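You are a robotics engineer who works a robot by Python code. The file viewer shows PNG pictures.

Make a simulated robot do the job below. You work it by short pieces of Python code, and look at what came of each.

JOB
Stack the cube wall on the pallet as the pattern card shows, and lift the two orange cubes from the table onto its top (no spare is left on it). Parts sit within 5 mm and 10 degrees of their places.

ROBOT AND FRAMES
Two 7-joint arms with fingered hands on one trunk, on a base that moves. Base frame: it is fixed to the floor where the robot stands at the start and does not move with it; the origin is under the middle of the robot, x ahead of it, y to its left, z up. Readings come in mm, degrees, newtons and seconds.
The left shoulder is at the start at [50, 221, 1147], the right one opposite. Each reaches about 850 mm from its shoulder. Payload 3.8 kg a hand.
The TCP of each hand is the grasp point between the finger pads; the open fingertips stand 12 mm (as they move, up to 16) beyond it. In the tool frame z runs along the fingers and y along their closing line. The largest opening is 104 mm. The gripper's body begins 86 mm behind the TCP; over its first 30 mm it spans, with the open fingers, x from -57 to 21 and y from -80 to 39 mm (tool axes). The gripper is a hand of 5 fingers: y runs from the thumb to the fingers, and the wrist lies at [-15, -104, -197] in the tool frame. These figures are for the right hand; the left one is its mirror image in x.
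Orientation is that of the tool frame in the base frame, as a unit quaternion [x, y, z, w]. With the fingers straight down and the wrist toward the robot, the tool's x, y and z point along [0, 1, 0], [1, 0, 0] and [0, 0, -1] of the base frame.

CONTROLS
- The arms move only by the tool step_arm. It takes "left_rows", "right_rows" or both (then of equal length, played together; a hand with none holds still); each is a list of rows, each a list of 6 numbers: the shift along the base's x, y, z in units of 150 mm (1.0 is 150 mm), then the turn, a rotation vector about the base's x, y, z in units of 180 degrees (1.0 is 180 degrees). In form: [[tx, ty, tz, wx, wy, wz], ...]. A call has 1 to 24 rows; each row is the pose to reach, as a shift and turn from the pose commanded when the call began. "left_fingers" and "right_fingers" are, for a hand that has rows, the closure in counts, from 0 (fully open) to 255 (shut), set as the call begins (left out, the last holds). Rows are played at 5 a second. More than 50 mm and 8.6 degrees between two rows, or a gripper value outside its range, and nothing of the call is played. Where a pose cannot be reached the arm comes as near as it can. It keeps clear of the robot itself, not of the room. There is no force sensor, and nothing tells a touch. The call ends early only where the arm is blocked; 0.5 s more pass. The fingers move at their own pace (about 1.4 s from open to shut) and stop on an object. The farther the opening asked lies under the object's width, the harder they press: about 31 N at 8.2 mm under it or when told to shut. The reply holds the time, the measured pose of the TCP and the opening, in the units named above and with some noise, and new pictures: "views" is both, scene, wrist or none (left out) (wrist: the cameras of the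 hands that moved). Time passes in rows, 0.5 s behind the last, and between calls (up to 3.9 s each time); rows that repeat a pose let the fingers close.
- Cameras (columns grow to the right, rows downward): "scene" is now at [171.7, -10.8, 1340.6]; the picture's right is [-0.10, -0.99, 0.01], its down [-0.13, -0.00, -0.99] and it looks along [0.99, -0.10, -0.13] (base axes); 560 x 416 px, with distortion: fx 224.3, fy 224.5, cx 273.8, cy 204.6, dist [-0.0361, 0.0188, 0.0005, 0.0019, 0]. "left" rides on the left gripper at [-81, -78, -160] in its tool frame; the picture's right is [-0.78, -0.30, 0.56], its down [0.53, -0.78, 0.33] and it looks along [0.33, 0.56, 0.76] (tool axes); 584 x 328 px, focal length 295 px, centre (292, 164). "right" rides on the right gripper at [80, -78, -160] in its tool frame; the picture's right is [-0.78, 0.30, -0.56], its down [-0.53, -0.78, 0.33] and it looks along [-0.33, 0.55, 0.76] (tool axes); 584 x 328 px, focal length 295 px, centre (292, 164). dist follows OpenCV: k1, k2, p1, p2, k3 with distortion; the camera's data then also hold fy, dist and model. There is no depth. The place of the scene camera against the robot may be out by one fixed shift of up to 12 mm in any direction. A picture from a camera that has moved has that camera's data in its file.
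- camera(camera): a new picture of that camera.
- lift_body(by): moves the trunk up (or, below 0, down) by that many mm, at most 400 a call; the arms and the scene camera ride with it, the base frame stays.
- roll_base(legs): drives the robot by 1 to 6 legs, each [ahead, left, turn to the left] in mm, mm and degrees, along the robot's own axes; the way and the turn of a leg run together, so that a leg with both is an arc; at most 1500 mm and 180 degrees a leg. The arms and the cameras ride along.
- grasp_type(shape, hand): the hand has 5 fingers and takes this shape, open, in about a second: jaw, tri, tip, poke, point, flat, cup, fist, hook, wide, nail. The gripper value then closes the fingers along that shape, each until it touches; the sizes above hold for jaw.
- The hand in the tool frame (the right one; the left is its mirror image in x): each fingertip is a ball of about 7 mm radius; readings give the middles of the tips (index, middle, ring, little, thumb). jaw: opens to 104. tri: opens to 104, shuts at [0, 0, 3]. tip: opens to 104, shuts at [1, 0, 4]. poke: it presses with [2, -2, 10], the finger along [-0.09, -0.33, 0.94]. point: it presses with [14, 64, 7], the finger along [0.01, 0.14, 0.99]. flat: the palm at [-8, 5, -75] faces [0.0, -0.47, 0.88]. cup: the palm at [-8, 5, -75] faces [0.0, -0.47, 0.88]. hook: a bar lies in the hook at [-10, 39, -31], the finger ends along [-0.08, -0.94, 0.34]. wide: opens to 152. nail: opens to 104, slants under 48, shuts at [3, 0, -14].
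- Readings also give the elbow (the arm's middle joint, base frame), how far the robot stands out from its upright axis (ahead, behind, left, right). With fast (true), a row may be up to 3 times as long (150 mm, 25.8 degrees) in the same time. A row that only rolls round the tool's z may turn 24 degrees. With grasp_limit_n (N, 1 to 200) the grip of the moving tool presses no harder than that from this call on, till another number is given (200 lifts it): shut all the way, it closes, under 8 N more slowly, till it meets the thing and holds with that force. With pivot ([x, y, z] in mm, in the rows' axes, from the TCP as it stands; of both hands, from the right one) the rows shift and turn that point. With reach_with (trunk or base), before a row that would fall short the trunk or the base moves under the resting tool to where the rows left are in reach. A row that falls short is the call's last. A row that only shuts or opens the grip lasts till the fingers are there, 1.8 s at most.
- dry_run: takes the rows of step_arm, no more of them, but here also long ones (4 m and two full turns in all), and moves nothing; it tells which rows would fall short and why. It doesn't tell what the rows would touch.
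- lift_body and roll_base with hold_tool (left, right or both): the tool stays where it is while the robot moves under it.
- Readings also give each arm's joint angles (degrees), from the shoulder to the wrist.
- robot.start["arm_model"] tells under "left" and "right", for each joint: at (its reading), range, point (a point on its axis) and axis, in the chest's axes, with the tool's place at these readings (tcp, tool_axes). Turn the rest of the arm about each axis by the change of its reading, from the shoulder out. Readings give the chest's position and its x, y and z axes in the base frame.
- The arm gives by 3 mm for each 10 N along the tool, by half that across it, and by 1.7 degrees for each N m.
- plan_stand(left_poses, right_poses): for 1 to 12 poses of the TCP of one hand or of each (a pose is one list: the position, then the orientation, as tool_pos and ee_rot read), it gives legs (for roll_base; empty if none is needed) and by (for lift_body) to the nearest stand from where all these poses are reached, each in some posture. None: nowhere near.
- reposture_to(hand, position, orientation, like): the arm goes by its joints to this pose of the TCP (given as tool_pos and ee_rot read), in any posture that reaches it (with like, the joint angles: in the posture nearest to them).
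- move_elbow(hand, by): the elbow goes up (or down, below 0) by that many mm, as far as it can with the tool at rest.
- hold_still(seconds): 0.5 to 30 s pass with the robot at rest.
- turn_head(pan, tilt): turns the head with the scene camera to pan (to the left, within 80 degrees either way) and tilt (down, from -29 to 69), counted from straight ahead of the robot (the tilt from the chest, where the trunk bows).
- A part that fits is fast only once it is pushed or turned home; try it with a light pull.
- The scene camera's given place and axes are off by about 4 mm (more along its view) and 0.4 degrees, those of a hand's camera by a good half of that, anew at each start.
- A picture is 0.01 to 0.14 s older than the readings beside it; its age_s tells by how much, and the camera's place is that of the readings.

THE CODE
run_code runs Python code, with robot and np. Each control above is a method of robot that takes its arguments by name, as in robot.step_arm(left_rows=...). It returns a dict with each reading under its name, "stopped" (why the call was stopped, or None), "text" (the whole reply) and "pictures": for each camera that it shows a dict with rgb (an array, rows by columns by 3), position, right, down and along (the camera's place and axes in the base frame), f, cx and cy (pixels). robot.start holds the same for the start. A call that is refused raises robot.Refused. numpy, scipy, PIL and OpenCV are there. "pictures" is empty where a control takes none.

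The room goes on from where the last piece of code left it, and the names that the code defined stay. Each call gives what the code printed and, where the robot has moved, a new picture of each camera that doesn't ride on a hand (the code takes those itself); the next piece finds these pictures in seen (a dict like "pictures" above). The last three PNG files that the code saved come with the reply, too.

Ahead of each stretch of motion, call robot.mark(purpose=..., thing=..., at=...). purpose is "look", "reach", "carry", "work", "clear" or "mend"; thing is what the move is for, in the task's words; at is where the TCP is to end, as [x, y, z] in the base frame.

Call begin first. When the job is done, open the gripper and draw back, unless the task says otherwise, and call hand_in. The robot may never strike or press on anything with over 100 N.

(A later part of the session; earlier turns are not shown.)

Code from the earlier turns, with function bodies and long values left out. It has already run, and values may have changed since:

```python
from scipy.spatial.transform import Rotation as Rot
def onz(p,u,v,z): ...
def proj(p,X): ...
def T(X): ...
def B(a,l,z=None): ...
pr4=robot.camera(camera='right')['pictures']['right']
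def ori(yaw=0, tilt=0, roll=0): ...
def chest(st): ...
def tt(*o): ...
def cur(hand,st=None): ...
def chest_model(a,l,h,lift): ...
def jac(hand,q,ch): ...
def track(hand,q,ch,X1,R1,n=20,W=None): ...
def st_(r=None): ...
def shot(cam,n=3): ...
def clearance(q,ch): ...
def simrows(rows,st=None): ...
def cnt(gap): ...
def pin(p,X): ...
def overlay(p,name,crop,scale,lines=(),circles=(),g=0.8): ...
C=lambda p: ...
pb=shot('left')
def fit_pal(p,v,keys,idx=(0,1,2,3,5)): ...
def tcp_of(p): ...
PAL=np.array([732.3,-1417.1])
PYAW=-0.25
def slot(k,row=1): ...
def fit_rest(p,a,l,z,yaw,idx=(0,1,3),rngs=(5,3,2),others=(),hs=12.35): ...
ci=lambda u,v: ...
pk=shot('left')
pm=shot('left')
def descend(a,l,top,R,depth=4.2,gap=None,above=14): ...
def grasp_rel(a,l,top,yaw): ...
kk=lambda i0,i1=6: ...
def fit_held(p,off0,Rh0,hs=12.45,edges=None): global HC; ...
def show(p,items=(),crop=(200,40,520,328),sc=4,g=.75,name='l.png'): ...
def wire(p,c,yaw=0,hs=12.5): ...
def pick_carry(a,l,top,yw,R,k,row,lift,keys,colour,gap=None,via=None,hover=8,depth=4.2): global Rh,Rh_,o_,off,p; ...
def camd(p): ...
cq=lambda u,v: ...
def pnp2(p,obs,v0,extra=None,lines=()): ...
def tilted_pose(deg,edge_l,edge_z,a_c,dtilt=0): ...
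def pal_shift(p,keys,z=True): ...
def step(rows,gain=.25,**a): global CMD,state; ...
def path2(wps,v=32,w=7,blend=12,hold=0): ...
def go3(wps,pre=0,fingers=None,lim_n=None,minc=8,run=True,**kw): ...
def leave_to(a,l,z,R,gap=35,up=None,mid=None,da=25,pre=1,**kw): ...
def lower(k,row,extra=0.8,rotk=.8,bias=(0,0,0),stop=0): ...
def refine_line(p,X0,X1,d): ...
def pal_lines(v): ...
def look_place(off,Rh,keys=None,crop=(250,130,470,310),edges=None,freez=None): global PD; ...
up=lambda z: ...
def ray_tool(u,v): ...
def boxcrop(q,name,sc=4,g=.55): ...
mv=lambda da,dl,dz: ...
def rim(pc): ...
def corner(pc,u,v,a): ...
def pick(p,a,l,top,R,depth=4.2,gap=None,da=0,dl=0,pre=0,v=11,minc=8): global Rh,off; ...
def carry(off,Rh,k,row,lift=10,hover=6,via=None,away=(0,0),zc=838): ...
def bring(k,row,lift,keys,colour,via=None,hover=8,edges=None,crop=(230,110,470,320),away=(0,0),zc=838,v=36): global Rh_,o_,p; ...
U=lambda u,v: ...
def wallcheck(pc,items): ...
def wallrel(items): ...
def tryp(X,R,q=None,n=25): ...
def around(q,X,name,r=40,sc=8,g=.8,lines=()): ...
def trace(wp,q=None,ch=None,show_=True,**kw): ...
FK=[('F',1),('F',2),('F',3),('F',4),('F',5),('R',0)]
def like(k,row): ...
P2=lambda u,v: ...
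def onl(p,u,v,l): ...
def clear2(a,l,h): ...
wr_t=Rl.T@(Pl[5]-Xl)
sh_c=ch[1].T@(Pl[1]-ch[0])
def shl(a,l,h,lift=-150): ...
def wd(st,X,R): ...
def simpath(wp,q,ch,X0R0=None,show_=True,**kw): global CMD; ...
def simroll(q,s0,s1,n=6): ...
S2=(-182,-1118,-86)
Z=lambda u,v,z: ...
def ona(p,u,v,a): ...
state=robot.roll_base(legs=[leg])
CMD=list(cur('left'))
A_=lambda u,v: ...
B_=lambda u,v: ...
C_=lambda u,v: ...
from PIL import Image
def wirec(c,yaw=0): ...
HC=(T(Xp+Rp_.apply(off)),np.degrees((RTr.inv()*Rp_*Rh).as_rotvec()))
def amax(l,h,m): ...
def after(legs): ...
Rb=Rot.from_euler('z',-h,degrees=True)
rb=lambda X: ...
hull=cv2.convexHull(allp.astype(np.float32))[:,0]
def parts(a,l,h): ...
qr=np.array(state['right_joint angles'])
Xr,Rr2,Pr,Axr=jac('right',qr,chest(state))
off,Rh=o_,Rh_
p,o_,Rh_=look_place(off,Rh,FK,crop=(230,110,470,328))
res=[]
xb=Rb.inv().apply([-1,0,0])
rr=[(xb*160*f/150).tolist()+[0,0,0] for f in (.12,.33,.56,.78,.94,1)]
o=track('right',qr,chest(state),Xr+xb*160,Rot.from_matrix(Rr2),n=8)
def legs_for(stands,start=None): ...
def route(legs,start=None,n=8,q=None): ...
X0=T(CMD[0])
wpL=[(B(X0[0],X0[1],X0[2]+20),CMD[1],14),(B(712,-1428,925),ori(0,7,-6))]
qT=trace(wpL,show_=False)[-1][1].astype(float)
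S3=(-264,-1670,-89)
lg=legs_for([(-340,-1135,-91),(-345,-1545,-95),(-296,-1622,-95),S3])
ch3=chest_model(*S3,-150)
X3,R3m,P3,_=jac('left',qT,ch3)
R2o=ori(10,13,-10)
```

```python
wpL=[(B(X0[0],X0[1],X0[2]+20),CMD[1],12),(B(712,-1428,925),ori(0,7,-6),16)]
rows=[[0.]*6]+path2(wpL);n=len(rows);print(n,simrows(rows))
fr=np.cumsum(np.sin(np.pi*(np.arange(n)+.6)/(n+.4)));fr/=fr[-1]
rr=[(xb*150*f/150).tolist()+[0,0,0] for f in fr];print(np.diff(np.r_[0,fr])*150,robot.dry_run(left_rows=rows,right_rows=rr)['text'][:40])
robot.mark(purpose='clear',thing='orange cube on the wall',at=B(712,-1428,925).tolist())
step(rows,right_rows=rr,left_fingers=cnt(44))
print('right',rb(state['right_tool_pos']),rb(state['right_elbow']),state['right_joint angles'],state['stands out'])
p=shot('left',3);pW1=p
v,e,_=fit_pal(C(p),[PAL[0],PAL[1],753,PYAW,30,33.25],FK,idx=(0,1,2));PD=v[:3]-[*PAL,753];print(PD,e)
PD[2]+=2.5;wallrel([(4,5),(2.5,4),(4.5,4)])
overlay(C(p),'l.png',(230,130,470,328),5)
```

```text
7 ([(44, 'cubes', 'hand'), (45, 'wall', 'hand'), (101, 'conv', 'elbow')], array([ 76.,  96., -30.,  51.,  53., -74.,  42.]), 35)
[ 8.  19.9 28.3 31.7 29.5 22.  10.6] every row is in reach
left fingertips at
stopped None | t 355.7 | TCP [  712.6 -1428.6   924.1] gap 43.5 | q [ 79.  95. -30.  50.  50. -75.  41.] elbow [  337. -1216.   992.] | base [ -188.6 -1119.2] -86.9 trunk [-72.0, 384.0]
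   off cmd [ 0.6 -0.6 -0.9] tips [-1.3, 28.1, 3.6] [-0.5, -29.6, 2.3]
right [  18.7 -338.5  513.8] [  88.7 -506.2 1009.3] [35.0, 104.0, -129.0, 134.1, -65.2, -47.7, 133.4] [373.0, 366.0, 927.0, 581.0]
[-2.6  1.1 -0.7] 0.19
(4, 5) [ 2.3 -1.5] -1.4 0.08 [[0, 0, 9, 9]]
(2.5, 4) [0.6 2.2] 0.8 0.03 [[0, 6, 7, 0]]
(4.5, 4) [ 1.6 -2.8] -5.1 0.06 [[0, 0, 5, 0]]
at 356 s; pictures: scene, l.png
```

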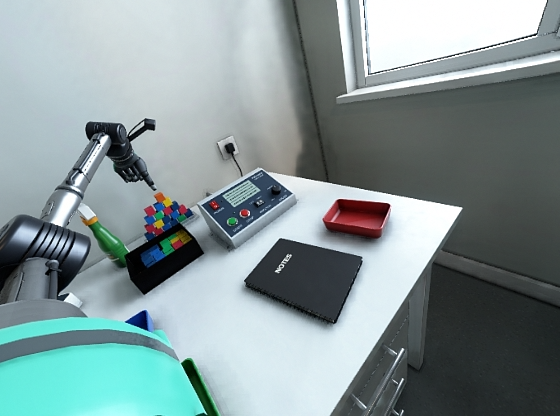

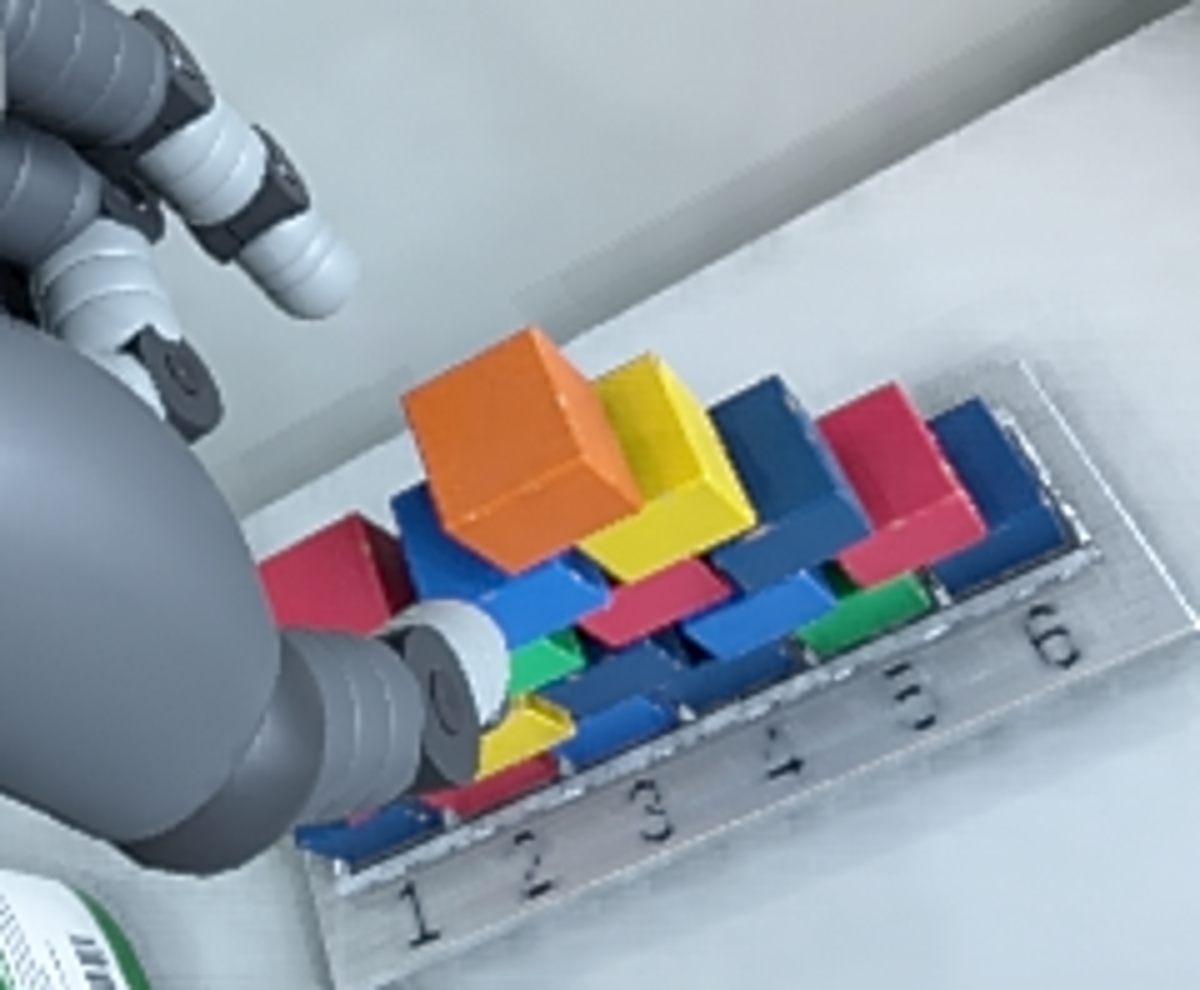

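```python
S3=(-256,-1670,-93)
lg=legs_for([(-338,-1128,-90),(-345,-1548,-95),(-298,-1620,-94)]);print(lg);route(lg,q=np.array(state['left_joint angles']))
robot.mark(purpose='reach',thing='far orange cube',at=B(720,-1797,766).tolist())
state=robot.roll_base(legs=lg);CMD=list(cur('left'));st_()
x,y,h=state['robot x, y, heading'];sn=(*T(np.array([x,y,0]))[:2],h-32.3);print(sn,parts(*sn))
prr=shot('right',3);p=shot('left',3)
Image.fromarray(np.uint8(255*(prr['rgb']/255.)**.55)).resize((1168,656),Image.BICUBIC).save('r.png')
Image.fromarray(np.uint8(255*(p['rgb']/255.)**.8)).resize((1168,656),Image.BICUBIC).save('l.png')
```

```text
[[4.8, -149.6, -3.1], [420.0, 11.3, -5.0], [68.1, 52.5, 1.0]]
[ -338. -1128.   -90.] ['cab3/67wall', 'cab9/87wall', 'cab15/93cubes', 'cab24/99cubes', 'cab40/104panT', 'cab56/99panT', 'cab72/96panT', 'cab88/92panT', 'cab105/91panT']
[ -345. -1548.   -95.] ['cab105/91panT', 'cab100/86panT', 'han78/86panT', 'han55/86panT', 'han57/86panT', 'han60/86panT', 'han62/104pan13', 'han65/125redbin', 'han69/124redbin']
[ -298. -1620.   -94.] ['han69/124redbin', 'han63/124redbin', 'han57/124redbin', 'han52/124redbin', 'han48/124redbin', 'han46/124redbin', 'han44/124redbin', 'han43/124redbin', 'han41/124redbin']
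stopped None | t 361.5 | TCP [  573.4 -2029.9   924.4] gap 43.5 | q [ 79.  95. -30.  50.  50. -75.  41.] elbow [  218. -1778.   990.] | base [ -285.2 -1628.8] -92.7 trunk [-71.0, 385.0]
(np.float64(-285.1549058054692), np.float64(-1628.7578026505578), -92.69999999999999) {'cab': 54, 'handle': 30, 'leg': 54, 'bench': 50, 'bench2': 443}
at 361 s; pictures: scene, r.png, l.png
```

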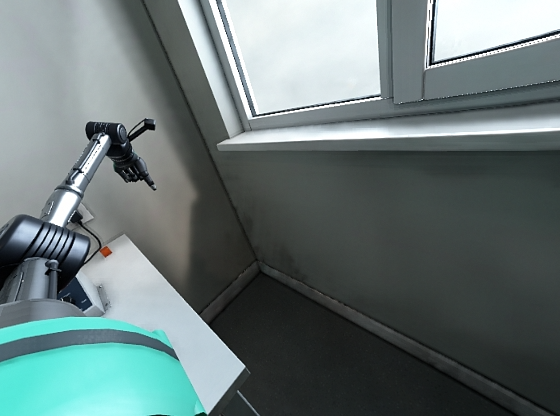

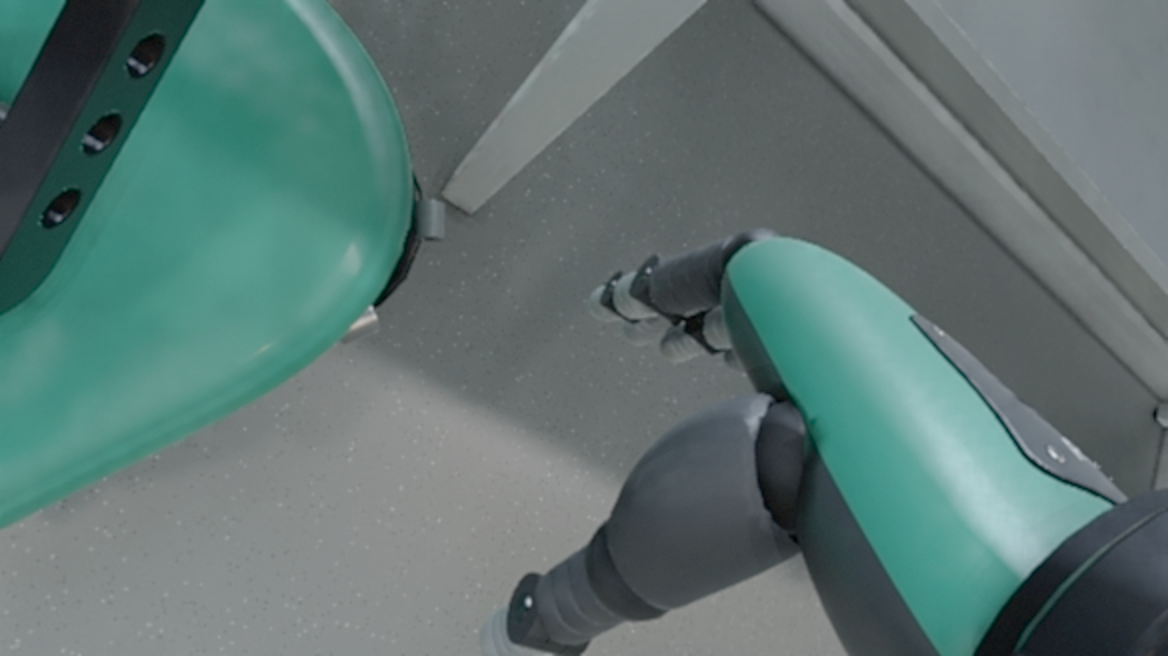

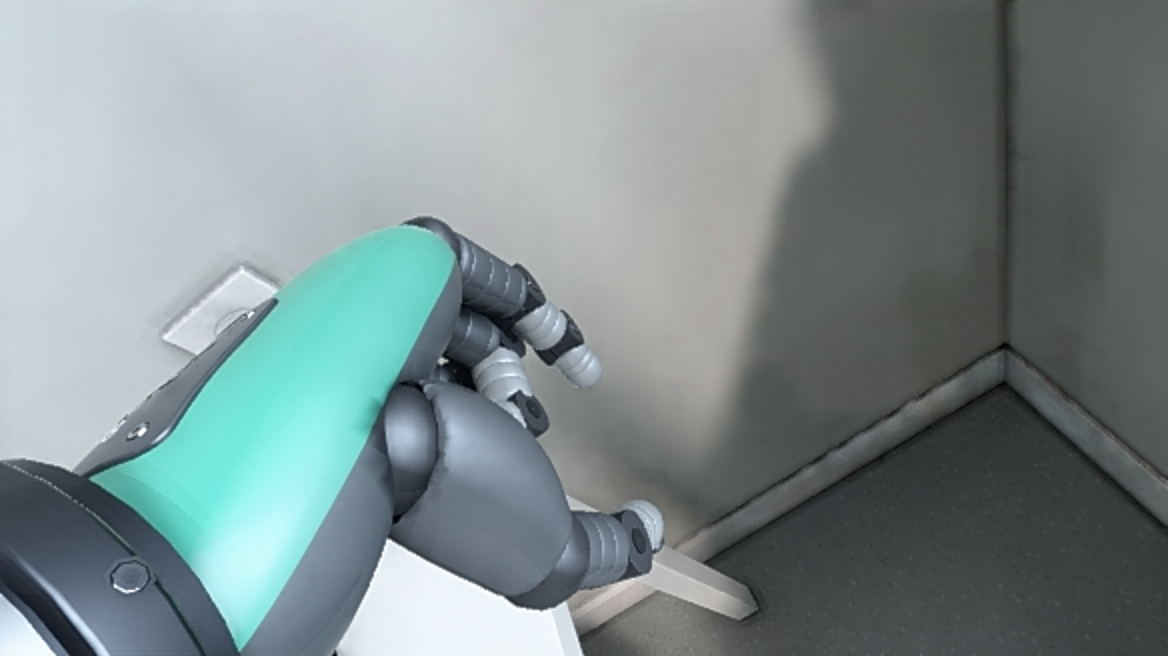

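```python
x,y,h=state['robot x, y, heading'];Rb=Rot.from_euler('z',-h,degrees=True)
print('leg foot',[T(onz(prr,u/2,v_/2,0)).round() for u,v_ in ((442,196),(471,214))])
print('cam',rb(prr['position']))
for z in (100,150,200,250): print(z,[rb(onz(prr,u/2,v_/2,z))[:2].round().tolist() for u,v_ in ((445,203),(443,238),(378,322),(340,343),(200,430),(5,525))])
ps=shot('scene',4)
fp=lambda z:pin(prr,np.array([Rb.inv().apply([a_,b_,z])+[x,y,0] for a_,b_ in hull]))
overlay(prr,'r.png',(0,0,330,328),3.5,[(fp(120),(255,255,0)),(fp(240),(255,0,0))],g=.55)
uv=proj(ps,B(720,-1797,758))[0];crop=(int(uv[0]-50),int(uv[1]-50),int(uv[0]+40),int(uv[1]+30))
overlay(ps,'s.png',crop,11,[wirec((720,-1797,757.5))])
lg=legs_for([(-258,-1668,-93)]);print(lg);route(lg)
```

```text
leg foot [array([ -575., -1855.,     0.]), array([ -614., -1856.,     0.])]
cam [  -2.2 -261.6  690.3]
100 [[200.0, -282.0], [169.0, -299.0], [64.0, -292.0], [29.0, -274.0], [-90.0, -220.0], [-207.0, -149.0]]
150 [[183.0, -280.0], [154.0, -296.0], [58.0, -289.0], [27.0, -273.0], [-82.0, -224.0], [-190.0, -159.0]]
200 [[166.0, -279.0], [140.0, -293.0], [53.0, -287.0], [24.0, -272.0], [-75.0, -227.0], [-173.0, -168.0]]
250 [[149.0, -277.0], [125.0, -290.0], [47.0, -284.0], [21.0, -271.0], [-68.0, -231.0], [-155.0, -178.0]]
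[[37.8, 29.1, -0.3]]
[ -258. -1668.   -93.] ['han30', 'han29', 'han29', 'han28', 'han27', 'han27', 'han26', 'han25', 'leg23']
at 361 s; pictures: r.png, s.png
```

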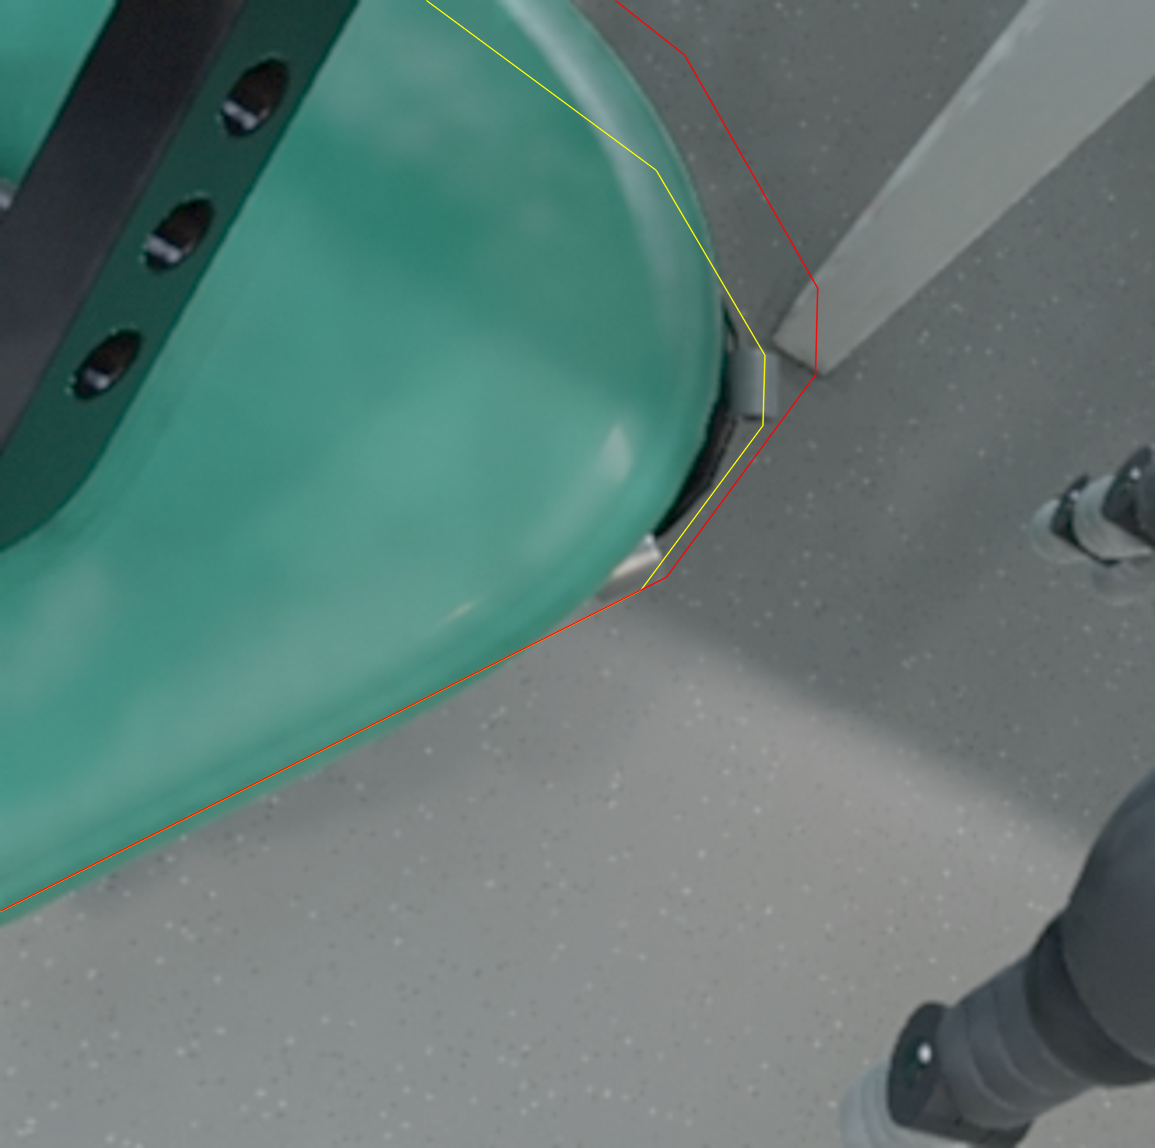

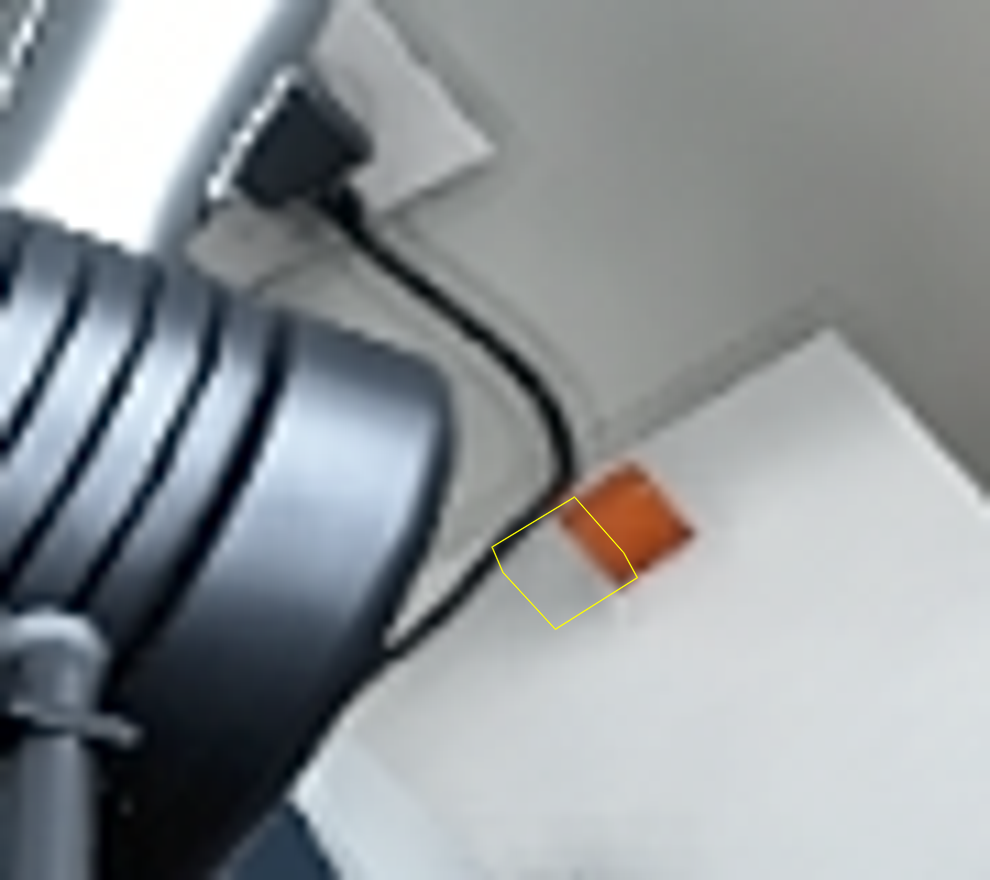

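```python
obs={'ps':(ps,crop[0]+626/11-.5,crop[1]+526/11-.5),'pb':(C(pb),101+415/5-.5,12+313/5-.5),'pk':(C(pk),78+(1213-800)/5-.5,-8+303/5-.5),'pm':(C(pm),82+415/5-.5,24+306/5-.5),'pr4':(pr4,251+419/5-.5,-28+314/5-.5)}
for k,o in obs.items(): print(k,T(np.array(o[0]['position'])).round(),T(onz(*o,757.5)))
print(tt(*obs.values()),tt(obs['ps'],obs['pb'],obs['pk'],obs['pm']))
print('table corner',T(onz(ps,crop[0]+830/11-.5,crop[1]+328/11-.5,745)),T(onz(C(pb),101+287/5-.5,12+378/5-.5,745)),T(onz(pr4,251+538/5-.5,-28+338/5-.5,745)))
tips=np.array(state['left_fingertips']);Xc,Rc__=cur('left');print('index tip px',proj(ps,Xc+Rc__.apply(tips[0])),proj(ps,Xc+Rc__.apply(tips[4])))
overlay(ps,'s.png',(110,140,180,210),12,circles=[(proj(ps,Xc+Rc__.apply(tips[i]))[0],1.8,(255,255,0)) for i in (0,4)])
```

```text
ps [ -220. -1873.  1108.] [  719.2 -1815.6   757.5]
pb [  496. -1300.   954.] [  716.7 -1789.6   757.5]
pk [  466. -1239.   957.] [  716.8 -1790.9   757.5]
pm [  440. -1294.   982.] [  716.1 -1793.2   757.5]
pr4 [  -20. -1641.  1179.] [  721.1 -1806.9   757.5]
(array([  727.3, -1811.6,   751. ]), [4.7, 2.4, 1.5, 2.0, 3.9]) (array([  727.9, -1814.1,   749.7]), [4.3, 2.0, 0.9, 1.6])
table corner [  816.2 -1897.3   745. ] [  807.8 -1864.9   745. ] [  813.6 -1888.    745. ]
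index tip px [[147.7 183.9]] [[152.1 188.4]]
at 361 s; pictures: s.png
```

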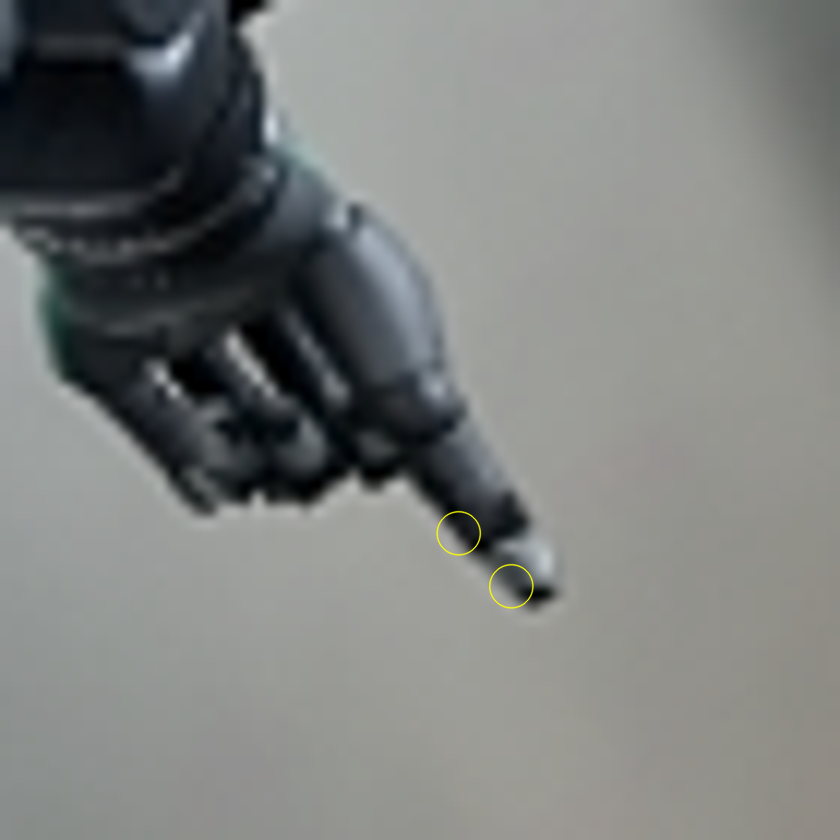

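```python
lg=legs_for([(-257.5,-1668.5,-93)]);print(lg)
robot.mark(purpose='reach',thing='far orange cube',at=B(723,-1807,766).tolist())
state=robot.roll_base(legs=lg);CMD=list(cur('left'));st_()
x,y,h=state['robot x, y, heading'];S3=(*T(np.array([x,y,0]))[:2],h-32.3);print(S3,parts(*S3))
shn=chest(state)[0]+chest(state)[1]@sh_c;print(T(shn),T(shl(*S3)))
wa=lambda X,R:np.linalg.norm(X+R.apply(wr_t)-shn)
for t in (11,13,15,17):
    print(t,[(round(wd(S3,B(720,-1807.5,765),ori(10,t,ro))),round(wa(B(720,-1807.5,765),ori(10,t,ro)))) for ro in (0,-10,-15,-20)])
```

```text
[[38.3, 29.6, -0.3]]
stopped stopped in leg 1: the robot was blocked; the commanded pose is now the measured one | t 365.3 | TCP [  581.9 -2044.5   925.4] gap 43.5 | q [ 79.  95. -30.  50.  50. -75.  41.] elbow [  226. -1792.   993.] | base [ -277.6 -1641.3] -93.2 trunk [-71.0, 385.0]
(np.float64(-277.5552660612967), np.float64(-1641.2520203435067), -93.19999999999999) {'cab': 47, 'handle': 30, 'leg': 43, 'bench': 44, 'bench2': 434}
[  -63.7 -1771.5   964.6] [  -63.4 -1773.1   967. ]
11 [(645, 645), (639, 639), (637, 637), (636, 636)]
13 [(639, 640), (633, 634), (632, 632), (631, 631)]
15 [(634, 634), (628, 628), (627, 627), (627, 627)]
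17 [(629, 629), (623, 623), (622, 622), (622, 622)]
at 365 s; pictures: scene
```

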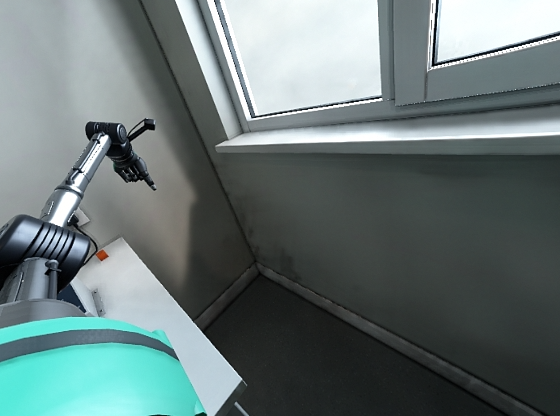

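```python
print(state['text'])
prr2=shot('right',3);ps2=shot('scene',3)
Image.fromarray(np.uint8(255*(prr2['rgb']/255.)**.55)).resize((1168,656),Image.BICUBIC).save('r.png')
Image.fromarray(np.uint8(255*(ps2['rgb']/255.)**.7)).resize((1400,1040),Image.BICUBIC).save('s.png')
x,y,h=state['robot x, y, heading'];Rb=Rot.from_euler('z',-h,degrees=True)
Xr,Rr2,Pr,Axr=jac('right',np.array(state['right_joint angles']),chest(state));print([T(x_).round() for x_ in Pr],T(Xr))
```

```text
clock: 365.3
left_tool_pos: [1926.4, -1161.2, 925.4]
left_ee_rot: [0.529, 0.845, 0.024, 0.073]
left_finger_gap: 43.5
left_shape: tip
left_fingertips: [[-0.8, 29.5, 3.7], [8.8, -4.1, -47.1], [25.4, -7.0, -55.1], [35.9, -8.5, -62.0], [-0.5, -29.6, 2.3]]
left_joint angles: [78.7, 94.7, -29.8, 50.2, 50.2, -74.6, 40.8]
left_elbow: [1490.3, -1137.8, 993.3]
right_tool_pos: [696.8, -1464.5, 512.9]
right_ee_rot: [0.953, 0.25, -0.04, -0.164]
right_finger_gap: 103.7
right_shape: jaw
right_fingertips: [[5.3, 58.6, 2.7], [-11.1, 58.4, 4.6], [-27.9, 59.1, -0.1], [-42.7, 56.8, -18.8], [-0.5, -58.8, 1.9]]
right_joint angles: [35.0, 103.9, -129.0, 134.1, -65.1, -47.7, 133.3]
right_elbow: [583.0, -1606.7, 1008.3]
trunk travel left (down, up): [-71.0, 385.0]
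robot x, y, heading: [984.4, -1279.6, -60.9]
stands out: [373.0, 381.0, 927.0, 581.0]
chest position: [1023.9, -1351.6, 979.3]
chest axes: [[0.454, -0.808, -0.3756], [0.8718, 0.4899, -0.0001], [0.1841, -0.3274, 0.9268]]
head pan, tilt: [47.9, 15.0]
stopped in leg 1: the robot was blocked; the commanded pose is now the measured one
[array([ -436., -1752.,   965.]), array([ -505., -1749.,   965.]), array([ -590., -1739.,   985.]), array([ -792., -1705.,  1007.]), array([ -758., -1667.,   911.]), array([ -634., -1610.,   734.]), array([ -635., -1627.,   682.])] [ -619.8 -1643.8   513.5]
at 365 s; pictures: r.png, s.png
```

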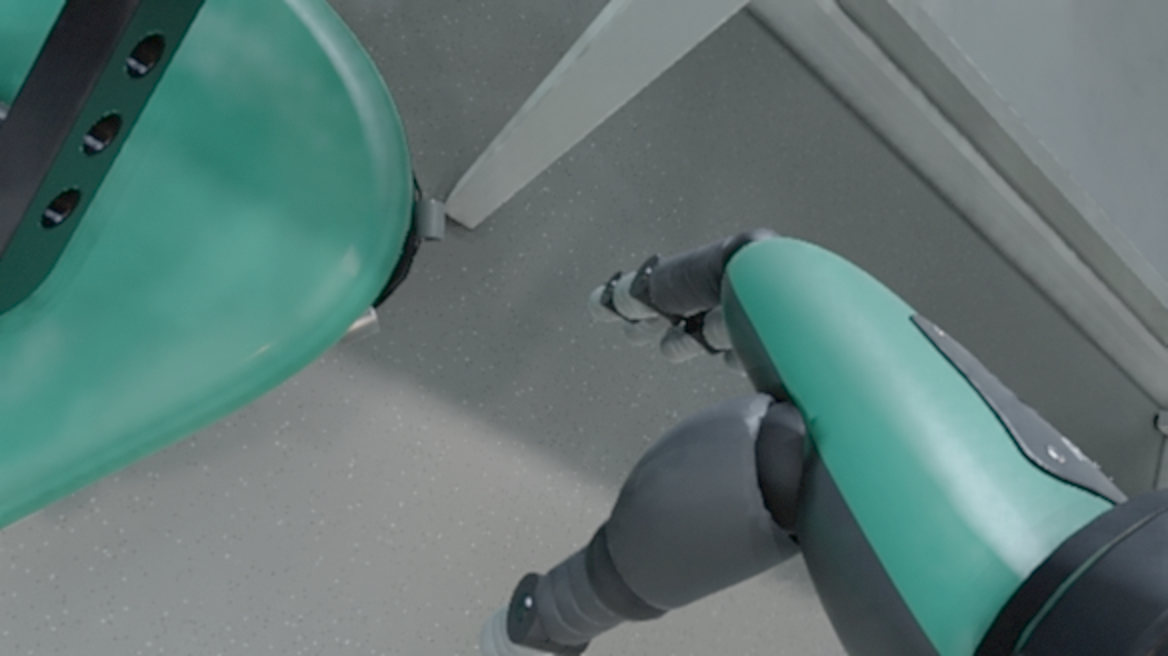

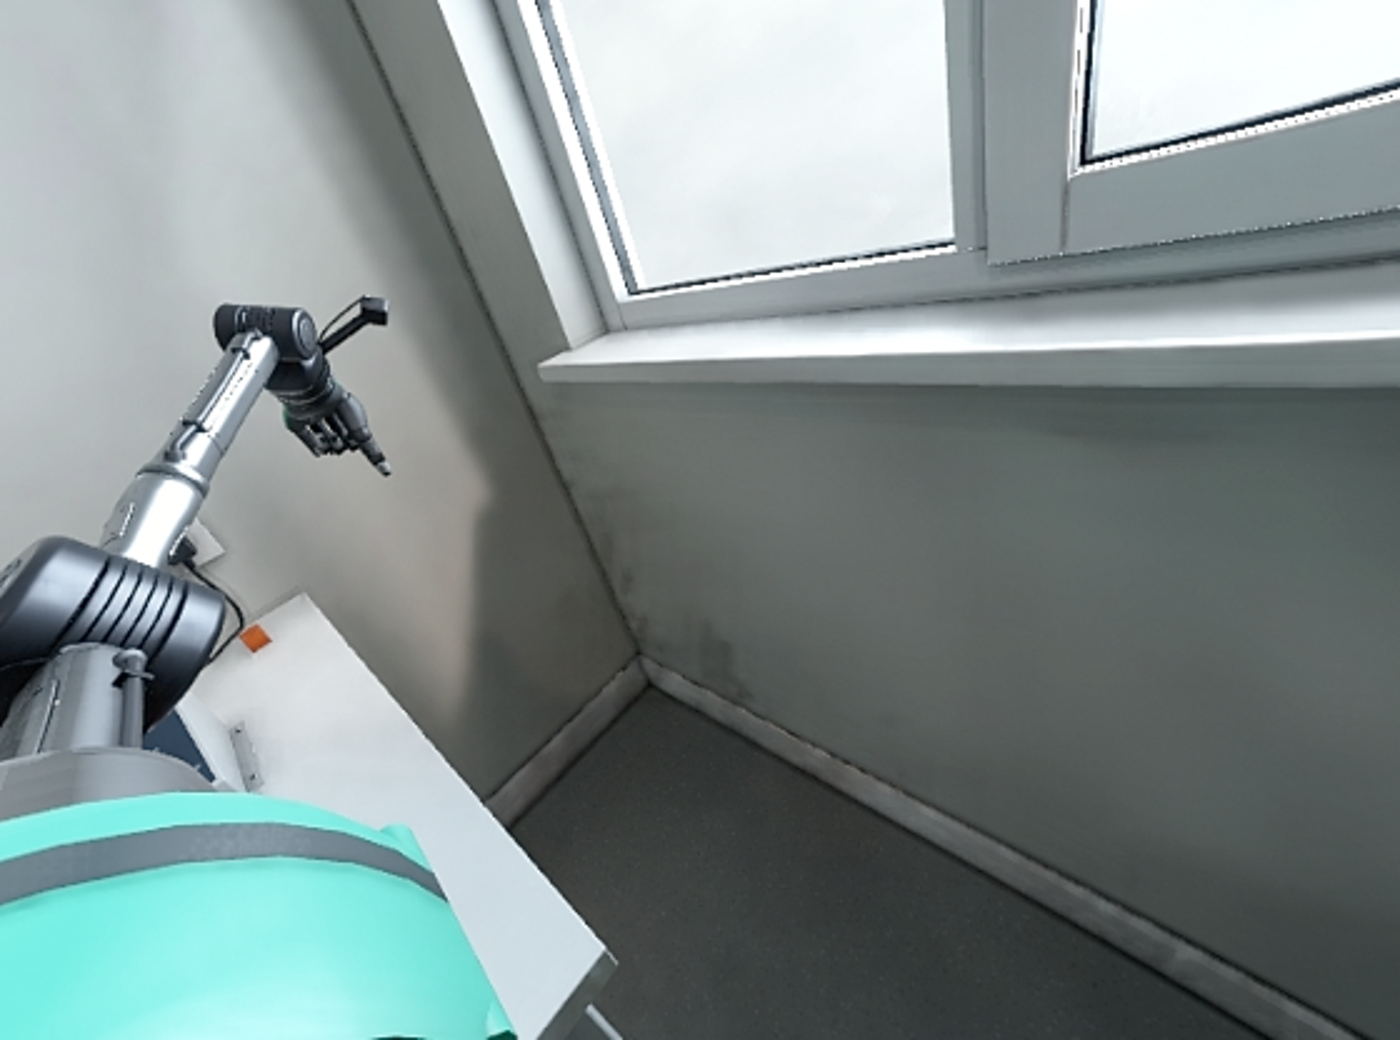

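```python
chs=[chest(robot.camera(camera='scene')) for _ in range(0)]
def reachrow(X,R):
    X0_,R0_=CMD;r=((X-X0_)/150).tolist()+((R*R0_.inv()).as_rotvec()/np.pi).tolist()
    return robot.dry_run(left_rows=[[k*f for k in r] for f in (.25,.5,.75,.9,1)])['text'].split('\n')[0][:110]
cube2=np.array([723,-1807.]);dirv=np.array([np.cos(np.radians(10)),np.sin(np.radians(10))])
for t,ro in ((5,-15),(6,-15),(7,-15),(6,-20),(7,-20)):
    for back in (37,33):
        X=B(*(cube2-dirv*back),765);R=ori(10,t,ro);print(t,ro,back,round(wa(X,R)),reachrow(X,R))
for t in (17,20,23):
    X=B(722,-1807,762);R=ori(10,t,-15);print(t,round(wa(X,R)),reachrow(X,R))
```

```text
5 -15 37 621 every row is in reach
5 -15 33 625 every row is in reach
6 -15 37 618 every row is in reach
6 -15 33 622 every row is in reach
7 -15 37 615 every row is in reach
7 -15 33 619 every row is in reach
6 -20 37 616 every row is in reach
6 -20 33 620 every row is in reach
7 -20 37 613 every row is in reach
7 -20 33 617 every row is in reach
17 625 every row is in reach
20 618 every row is in reach
23 612 every row is in reach
at 365 s; pictures: scene
```

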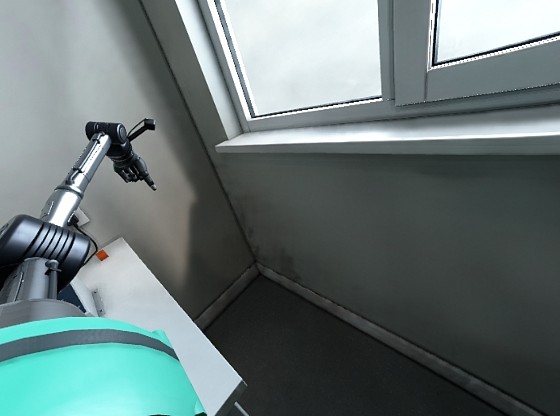

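```python
for back in (28,22,15):
    X=B(*(cube2-dirv*back),765);R=ori(10,6,-17);print(back,round(wa(X,R),1),reachrow(X,R))
R2o=ori(10,6,-17)
wp=[(B(640,-1900,880),ori(6,6.5,-13)),(B(676,-1815,800),R2o,26)]
o=trace(wp+[(B(686,-1813.5,790),R2o,8),(B(686,-1813.5,765),R2o,8)],blend=25)
print(wa(B(676,-1815,800),R2o))
```

```text
28 625.9 every row is in reach
22 631.9 left hand would fall short: row 5 (row 5: the arm is stretched; short by 22.0 mm and 1.0 degrees; no clear pos
15 638.8 left hand would fall short: row 4, 5 (row 4: the arm is stretched; short by 10.0 mm and 1.0 degrees; no clear 
[  588. -2029.   921.] [ 78.  99. -36.  51.  57. -71.  43.] [  228. -1776.  1001.] (132, 'redbin', 'elbow')
[  611. -1972.   903.] [ 81. 108. -53.  53.  70. -63.  48.] [  223. -1735.  1015.] (146, 'redbin', 'elbow')
[  634. -1915.   885.] [ 87. 113. -64.  52.  75. -57.  48.] [  219. -1710.  1015.] (130, 'panT', 'hand')
[  651. -1874.   855.] [ 92. 115. -74.  49.  80. -51.  46.] [  217. -1697.  1005.] (94, 'panT', 'hand')
[  666. -1837.   821.] [ 99. 115. -84.  44.  85. -46.  41.] [  218. -1693.   990.] (56, 'panT', 'flange')
[  680. -1815.   796.] [105. 112. -90.  35.  90. -43.  34.] [  222. -1705.   974.] (33, 'panT', 'flange')
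[  685. -1814.   782.] [109. 109. -94.  29.  92. -42.  30.] [  225. -1720.   966.] (27, 'panT', 'flange')
[  686. -1814.   768.] [112. 109. -99.  28.  94. -40.  29.] [  226. -1721.   960.] (17, 'panT', 'flange')
[  686. -1814.   766.] [ 113.  108. -100.   28.   94.  -40.   29.] [  226. -1722.   959.] (15, 'panT', 'flange')
605.9375240269114
at 365 s; pictures: scene
```

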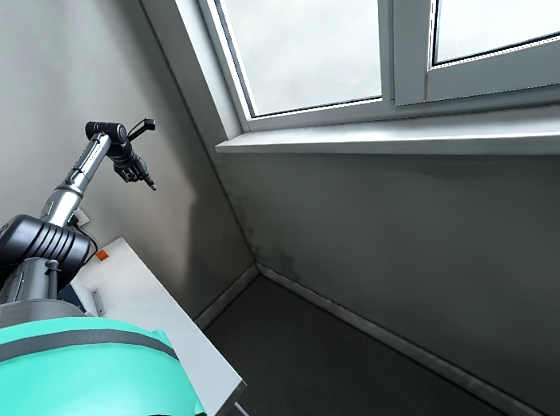

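```python
R2o=ori(10,6,-13)
wp=[(B(640,-1900,880),ori(6,6.5,-10)),(B(678,-1815,797),R2o,26)]
robot.mark(purpose='reach',thing='far orange cube',at=B(686,-1813,765).tolist())
go3(wp,fingers=0,blend=25)
p=shot('left',3);pc=C(p);print(state['left_fingertips'])
v,e,n,ln=fit_rest(pc,723,-1807,757.5,10,rngs=(9,5,3,2));print(v,e,n)
print(fit_rest(pc,*v,idx=(0,1,2,3))[:3],T(tcp_of(p)[0]))
overlay(pc,'l.png',(180,60,460,328),4.2,[ln])
```

```text
rows 12 clear [(39, 'panT', 'flange'), (56, 'pan13', 'flange'), (64, 'table', 'hand')] lim 33 
stopped None | t 368.2 | TCP [  678.3 -1812.8   797.4] gap 99.1 | q [103. 111. -88.  35.  86. -45.  35.] elbow [  223. -1708.   973.] | base [ -277.6 -1641.3] -93.2 trunk [-71.0, 385.0]
   off cmd [0.3 2.2 0.4] tips [0.3, 57.6, 2.0] [-0.2, -60.2, 0.6]
[[0.3, 57.6, 2.0], [8.8, -4.1, -47.1], [25.4, -7.0, -55.1], [35.9, -8.5, -62.0], [-0.2, -60.2, 0.6]]
[  721.8 -1810.7   757.5     5.3] 0.19 [9, 9, 9, 9, 9, 9]
(array([  724.1, -1809.6,   753.6,     3.6]), 0.07, [9, 9, 9, 9, 9, 9]) [  677.6 -1813.4   798.6]
at 368 s; pictures: scene, l.png
```

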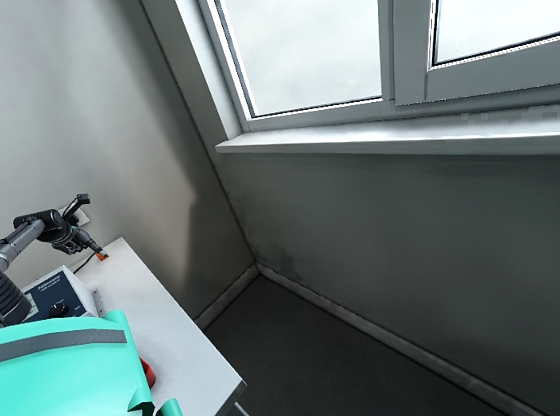

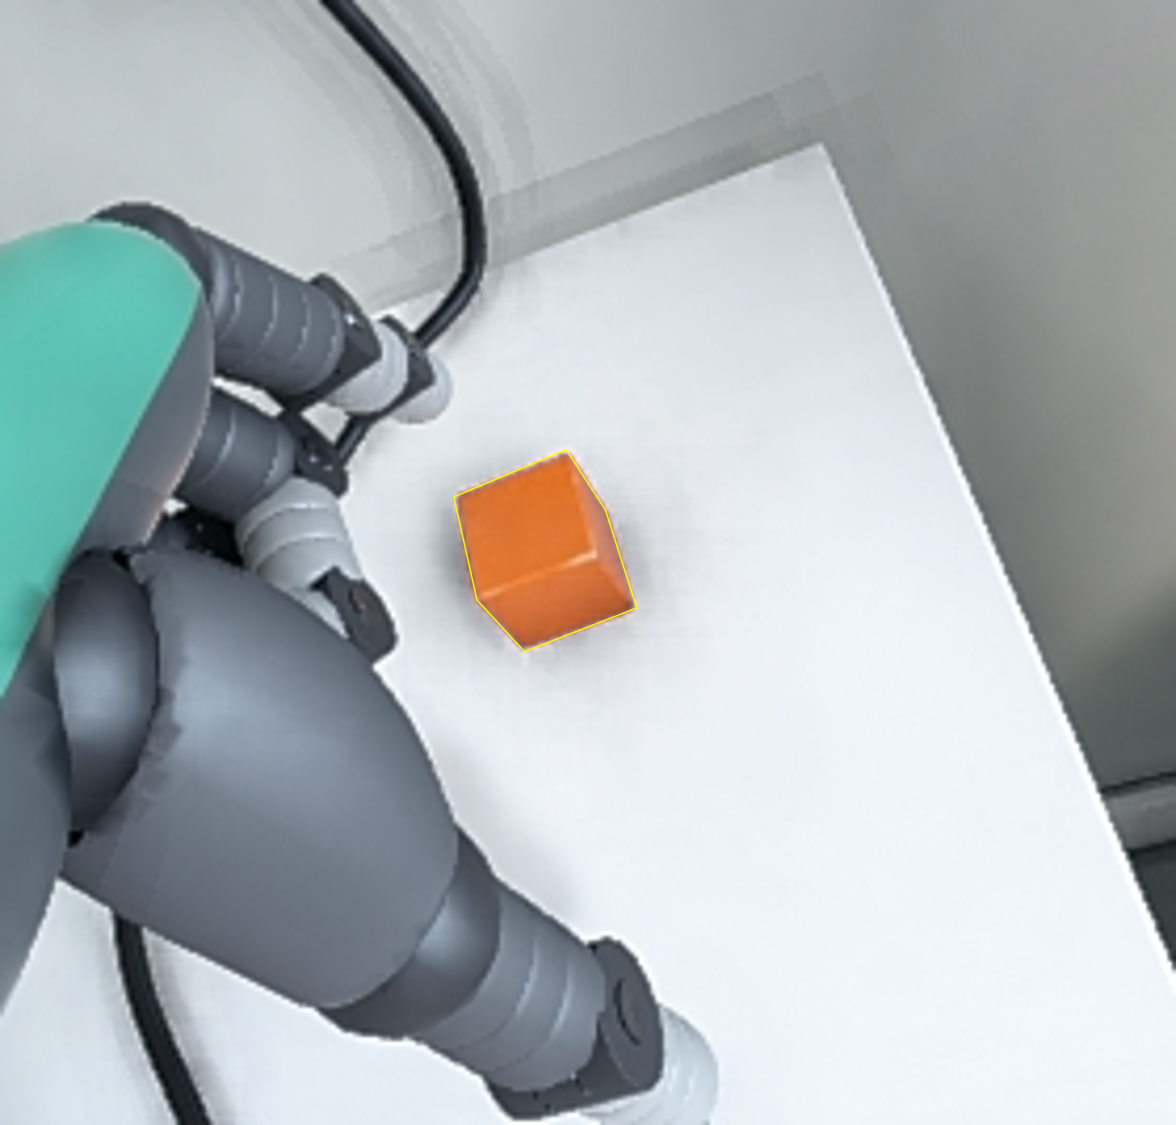

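```python
shn=chest(state)[0]+chest(state)[1]@sh_c;print(T(shn),round(wa(*CMD)))
dcam=T(tcp_of(p)[0])-T(CMD[0]);print(dcam)
c2=np.array([722.0,-1810.6])-dcam[:2]*.6
ti,tt_=np.array(state['left_fingertips'][0]),np.array(state['left_fingertips'][4])
def rakepose(yaw,tilt,roll,gap=3,zi=766):
    R=ori(yaw,tilt,roll);d=np.array([np.cos(np.radians(yaw)),np.sin(np.radians(yaw))]);n_=np.array([np.cos(np.radians(4)),np.sin(np.radians(4))])
    I=c2+d*12.5/(d@n_)+n_*7+d*gap
    return B(*I,zi)-R.apply(ti),R
for ytr in ((4,5,-13),(8,5,-13),(8,5.5,-15),(10,5.5,-15),(12,5.5,-15),(10,6,-15)):
    X,R=rakepose(*ytr);o=trace([(X+[0,0,16],R,12),(X,R,8)],show_=False,blend=5)
    print(ytr,T(X),round(wa(X,R),1),'thumb bottom',round(T(X+R.apply(tt_))[2]-7,1),reachrow(X,R))
```

```text
[  -63.7 -1771.2   964.6] 610
[-0.5  1.   1.5]
5 (15, 'panT', 'flange') (array([ 138.,   95., -125.,    1.,  111.,  -45.,    3.]), array([  225., -1826.,   968.]), (15, 'panT', 'flange'))
(4, 5, -13) [  687.3 -1813.5   763. ] 627.1 thumb bottom 750.2 left hand would fall short: row 4, 5 (row 4: the arm is stretched; short by 4.0 mm and 0.0 degrees; no clear p
5 (27, 'panT', 'flange') (array([ 121.,   97., -106.,    9.,  100.,  -44.,   15.]), array([  229., -1760.,   957.]), (27, 'panT', 'flange'))
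(8, 5, -13) [  687.6 -1816.4   763. ] 624.2 thumb bottom 750.2 every row is in reach
5 (20, 'panT', 'flange') (array([ 119.,  103., -102.,   17.,   96.,  -42.,   19.]), array([  229., -1752.,   954.]), (20, 'panT', 'flange'))
(8, 5.5, -15) [  687.6 -1816.3   762.5] 622.1 thumb bottom 749.2 every row is in reach
5 (22, 'panT', 'flange') (array([ 116.,  104., -102.,   21.,   94.,  -42.,   26.]), array([  229., -1745.,   956.]), (22, 'panT', 'flange'))
(10, 5.5, -15) [  687.9 -1817.8   762.5] 620.8 thumb bottom 749.2 every row is in reach
6 (23, 'panT', 'flange') (array([ 113.,  104., -101.,   23.,   93.,  -41.,   31.]), array([  228., -1743.,   958.]), (23, 'panT', 'flange'))
(12, 5.5, -15) [  688.2 -1819.2   762.5] 619.7 thumb bottom 749.2 every row is in reach
6 (20, 'panT', 'flange') (array([ 115.,  105., -101.,   23.,   93.,  -41.,   28.]), array([  228., -1739.,   957.]), (20, 'panT', 'flange'))
(10, 6, -15) [  687.9 -1817.8   762. ] 619.4 thumb bottom 748.2 every row is in reach
at 368 s; pictures: scene
```

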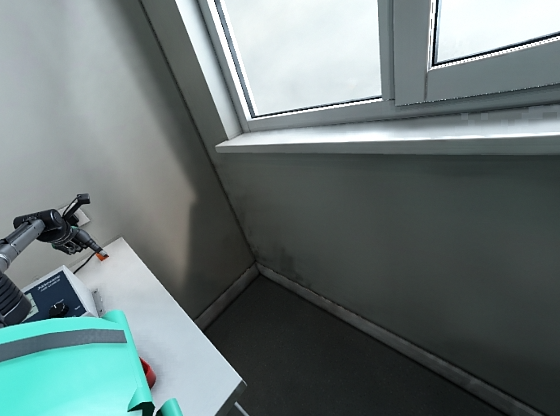

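```python
X,R=rakepose(10,5.8,-15,gap=3.2,zi=766.2)
robot.mark(purpose='reach',thing='far orange cube',at=X.tolist())
go3([(X+[0,0,17],R,11),(X,R,9)],blend=5,hold=1)
p=shot('left',3);pc=C(p);Xp,Rp_=tcp_of(p)
v,e,n,ln=fit_rest(pc,722,-1810.6,757.5,4,rngs=(5,3,2));print(v,e,n,T(Xp))
v2=fit_rest(pc,*v,idx=(0,1,2,3))[0];print(v2)
ti=np.array(state['left_fingertips'][0]);print('index',T(Xp+Rp_.apply(ti)),'cube in tool',Rp_.inv().apply(B(*v[:3])-Xp),Rp_.inv().apply(B(*v2[:3])-Xp))
overlay(pc,'l.png',(220,90,380,230),7,[ln],circles=[(pin(pc,Xp+Rp_.apply(ti))[0],7*295/np.linalg.norm(Xp+Rp_.apply(ti)-pc['position']),(0,255,255))])
```

```text
rows 6 clear [(21, 'panT', 'flange'), (28, 'table', 'hand'), (38, 'pan13', 'flange')] lim 20 
stopped None | t 369.5 | TCP [  689.2 -1817.5   762.1] gap 99.1 | q [ 116.  104. -102.   21.   94.  -41.   27.] elbow [  226. -1746.   954.] | base [ -277.6 -1641.3] -93.2 trunk [-71.0, 385.0]
   off cmd [ 1.1  0.2 -0.3] tips [0.3, 57.6, 2.0] [-0.2, -60.2, 0.6]
[  722.8 -1813.4   757.5     5.4] 0.18 [9, 9, 9, 9, 9, 9] [  688.9 -1820.    762.7]
[  725.1 -1812.2   753.9     3.3]
index [  745.5 -1810.1   766.6] cube in tool [ 2.8 33.8  8.3] [ 4.5 35.9 11.7]
at 369 s; pictures: scene, l.png
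```

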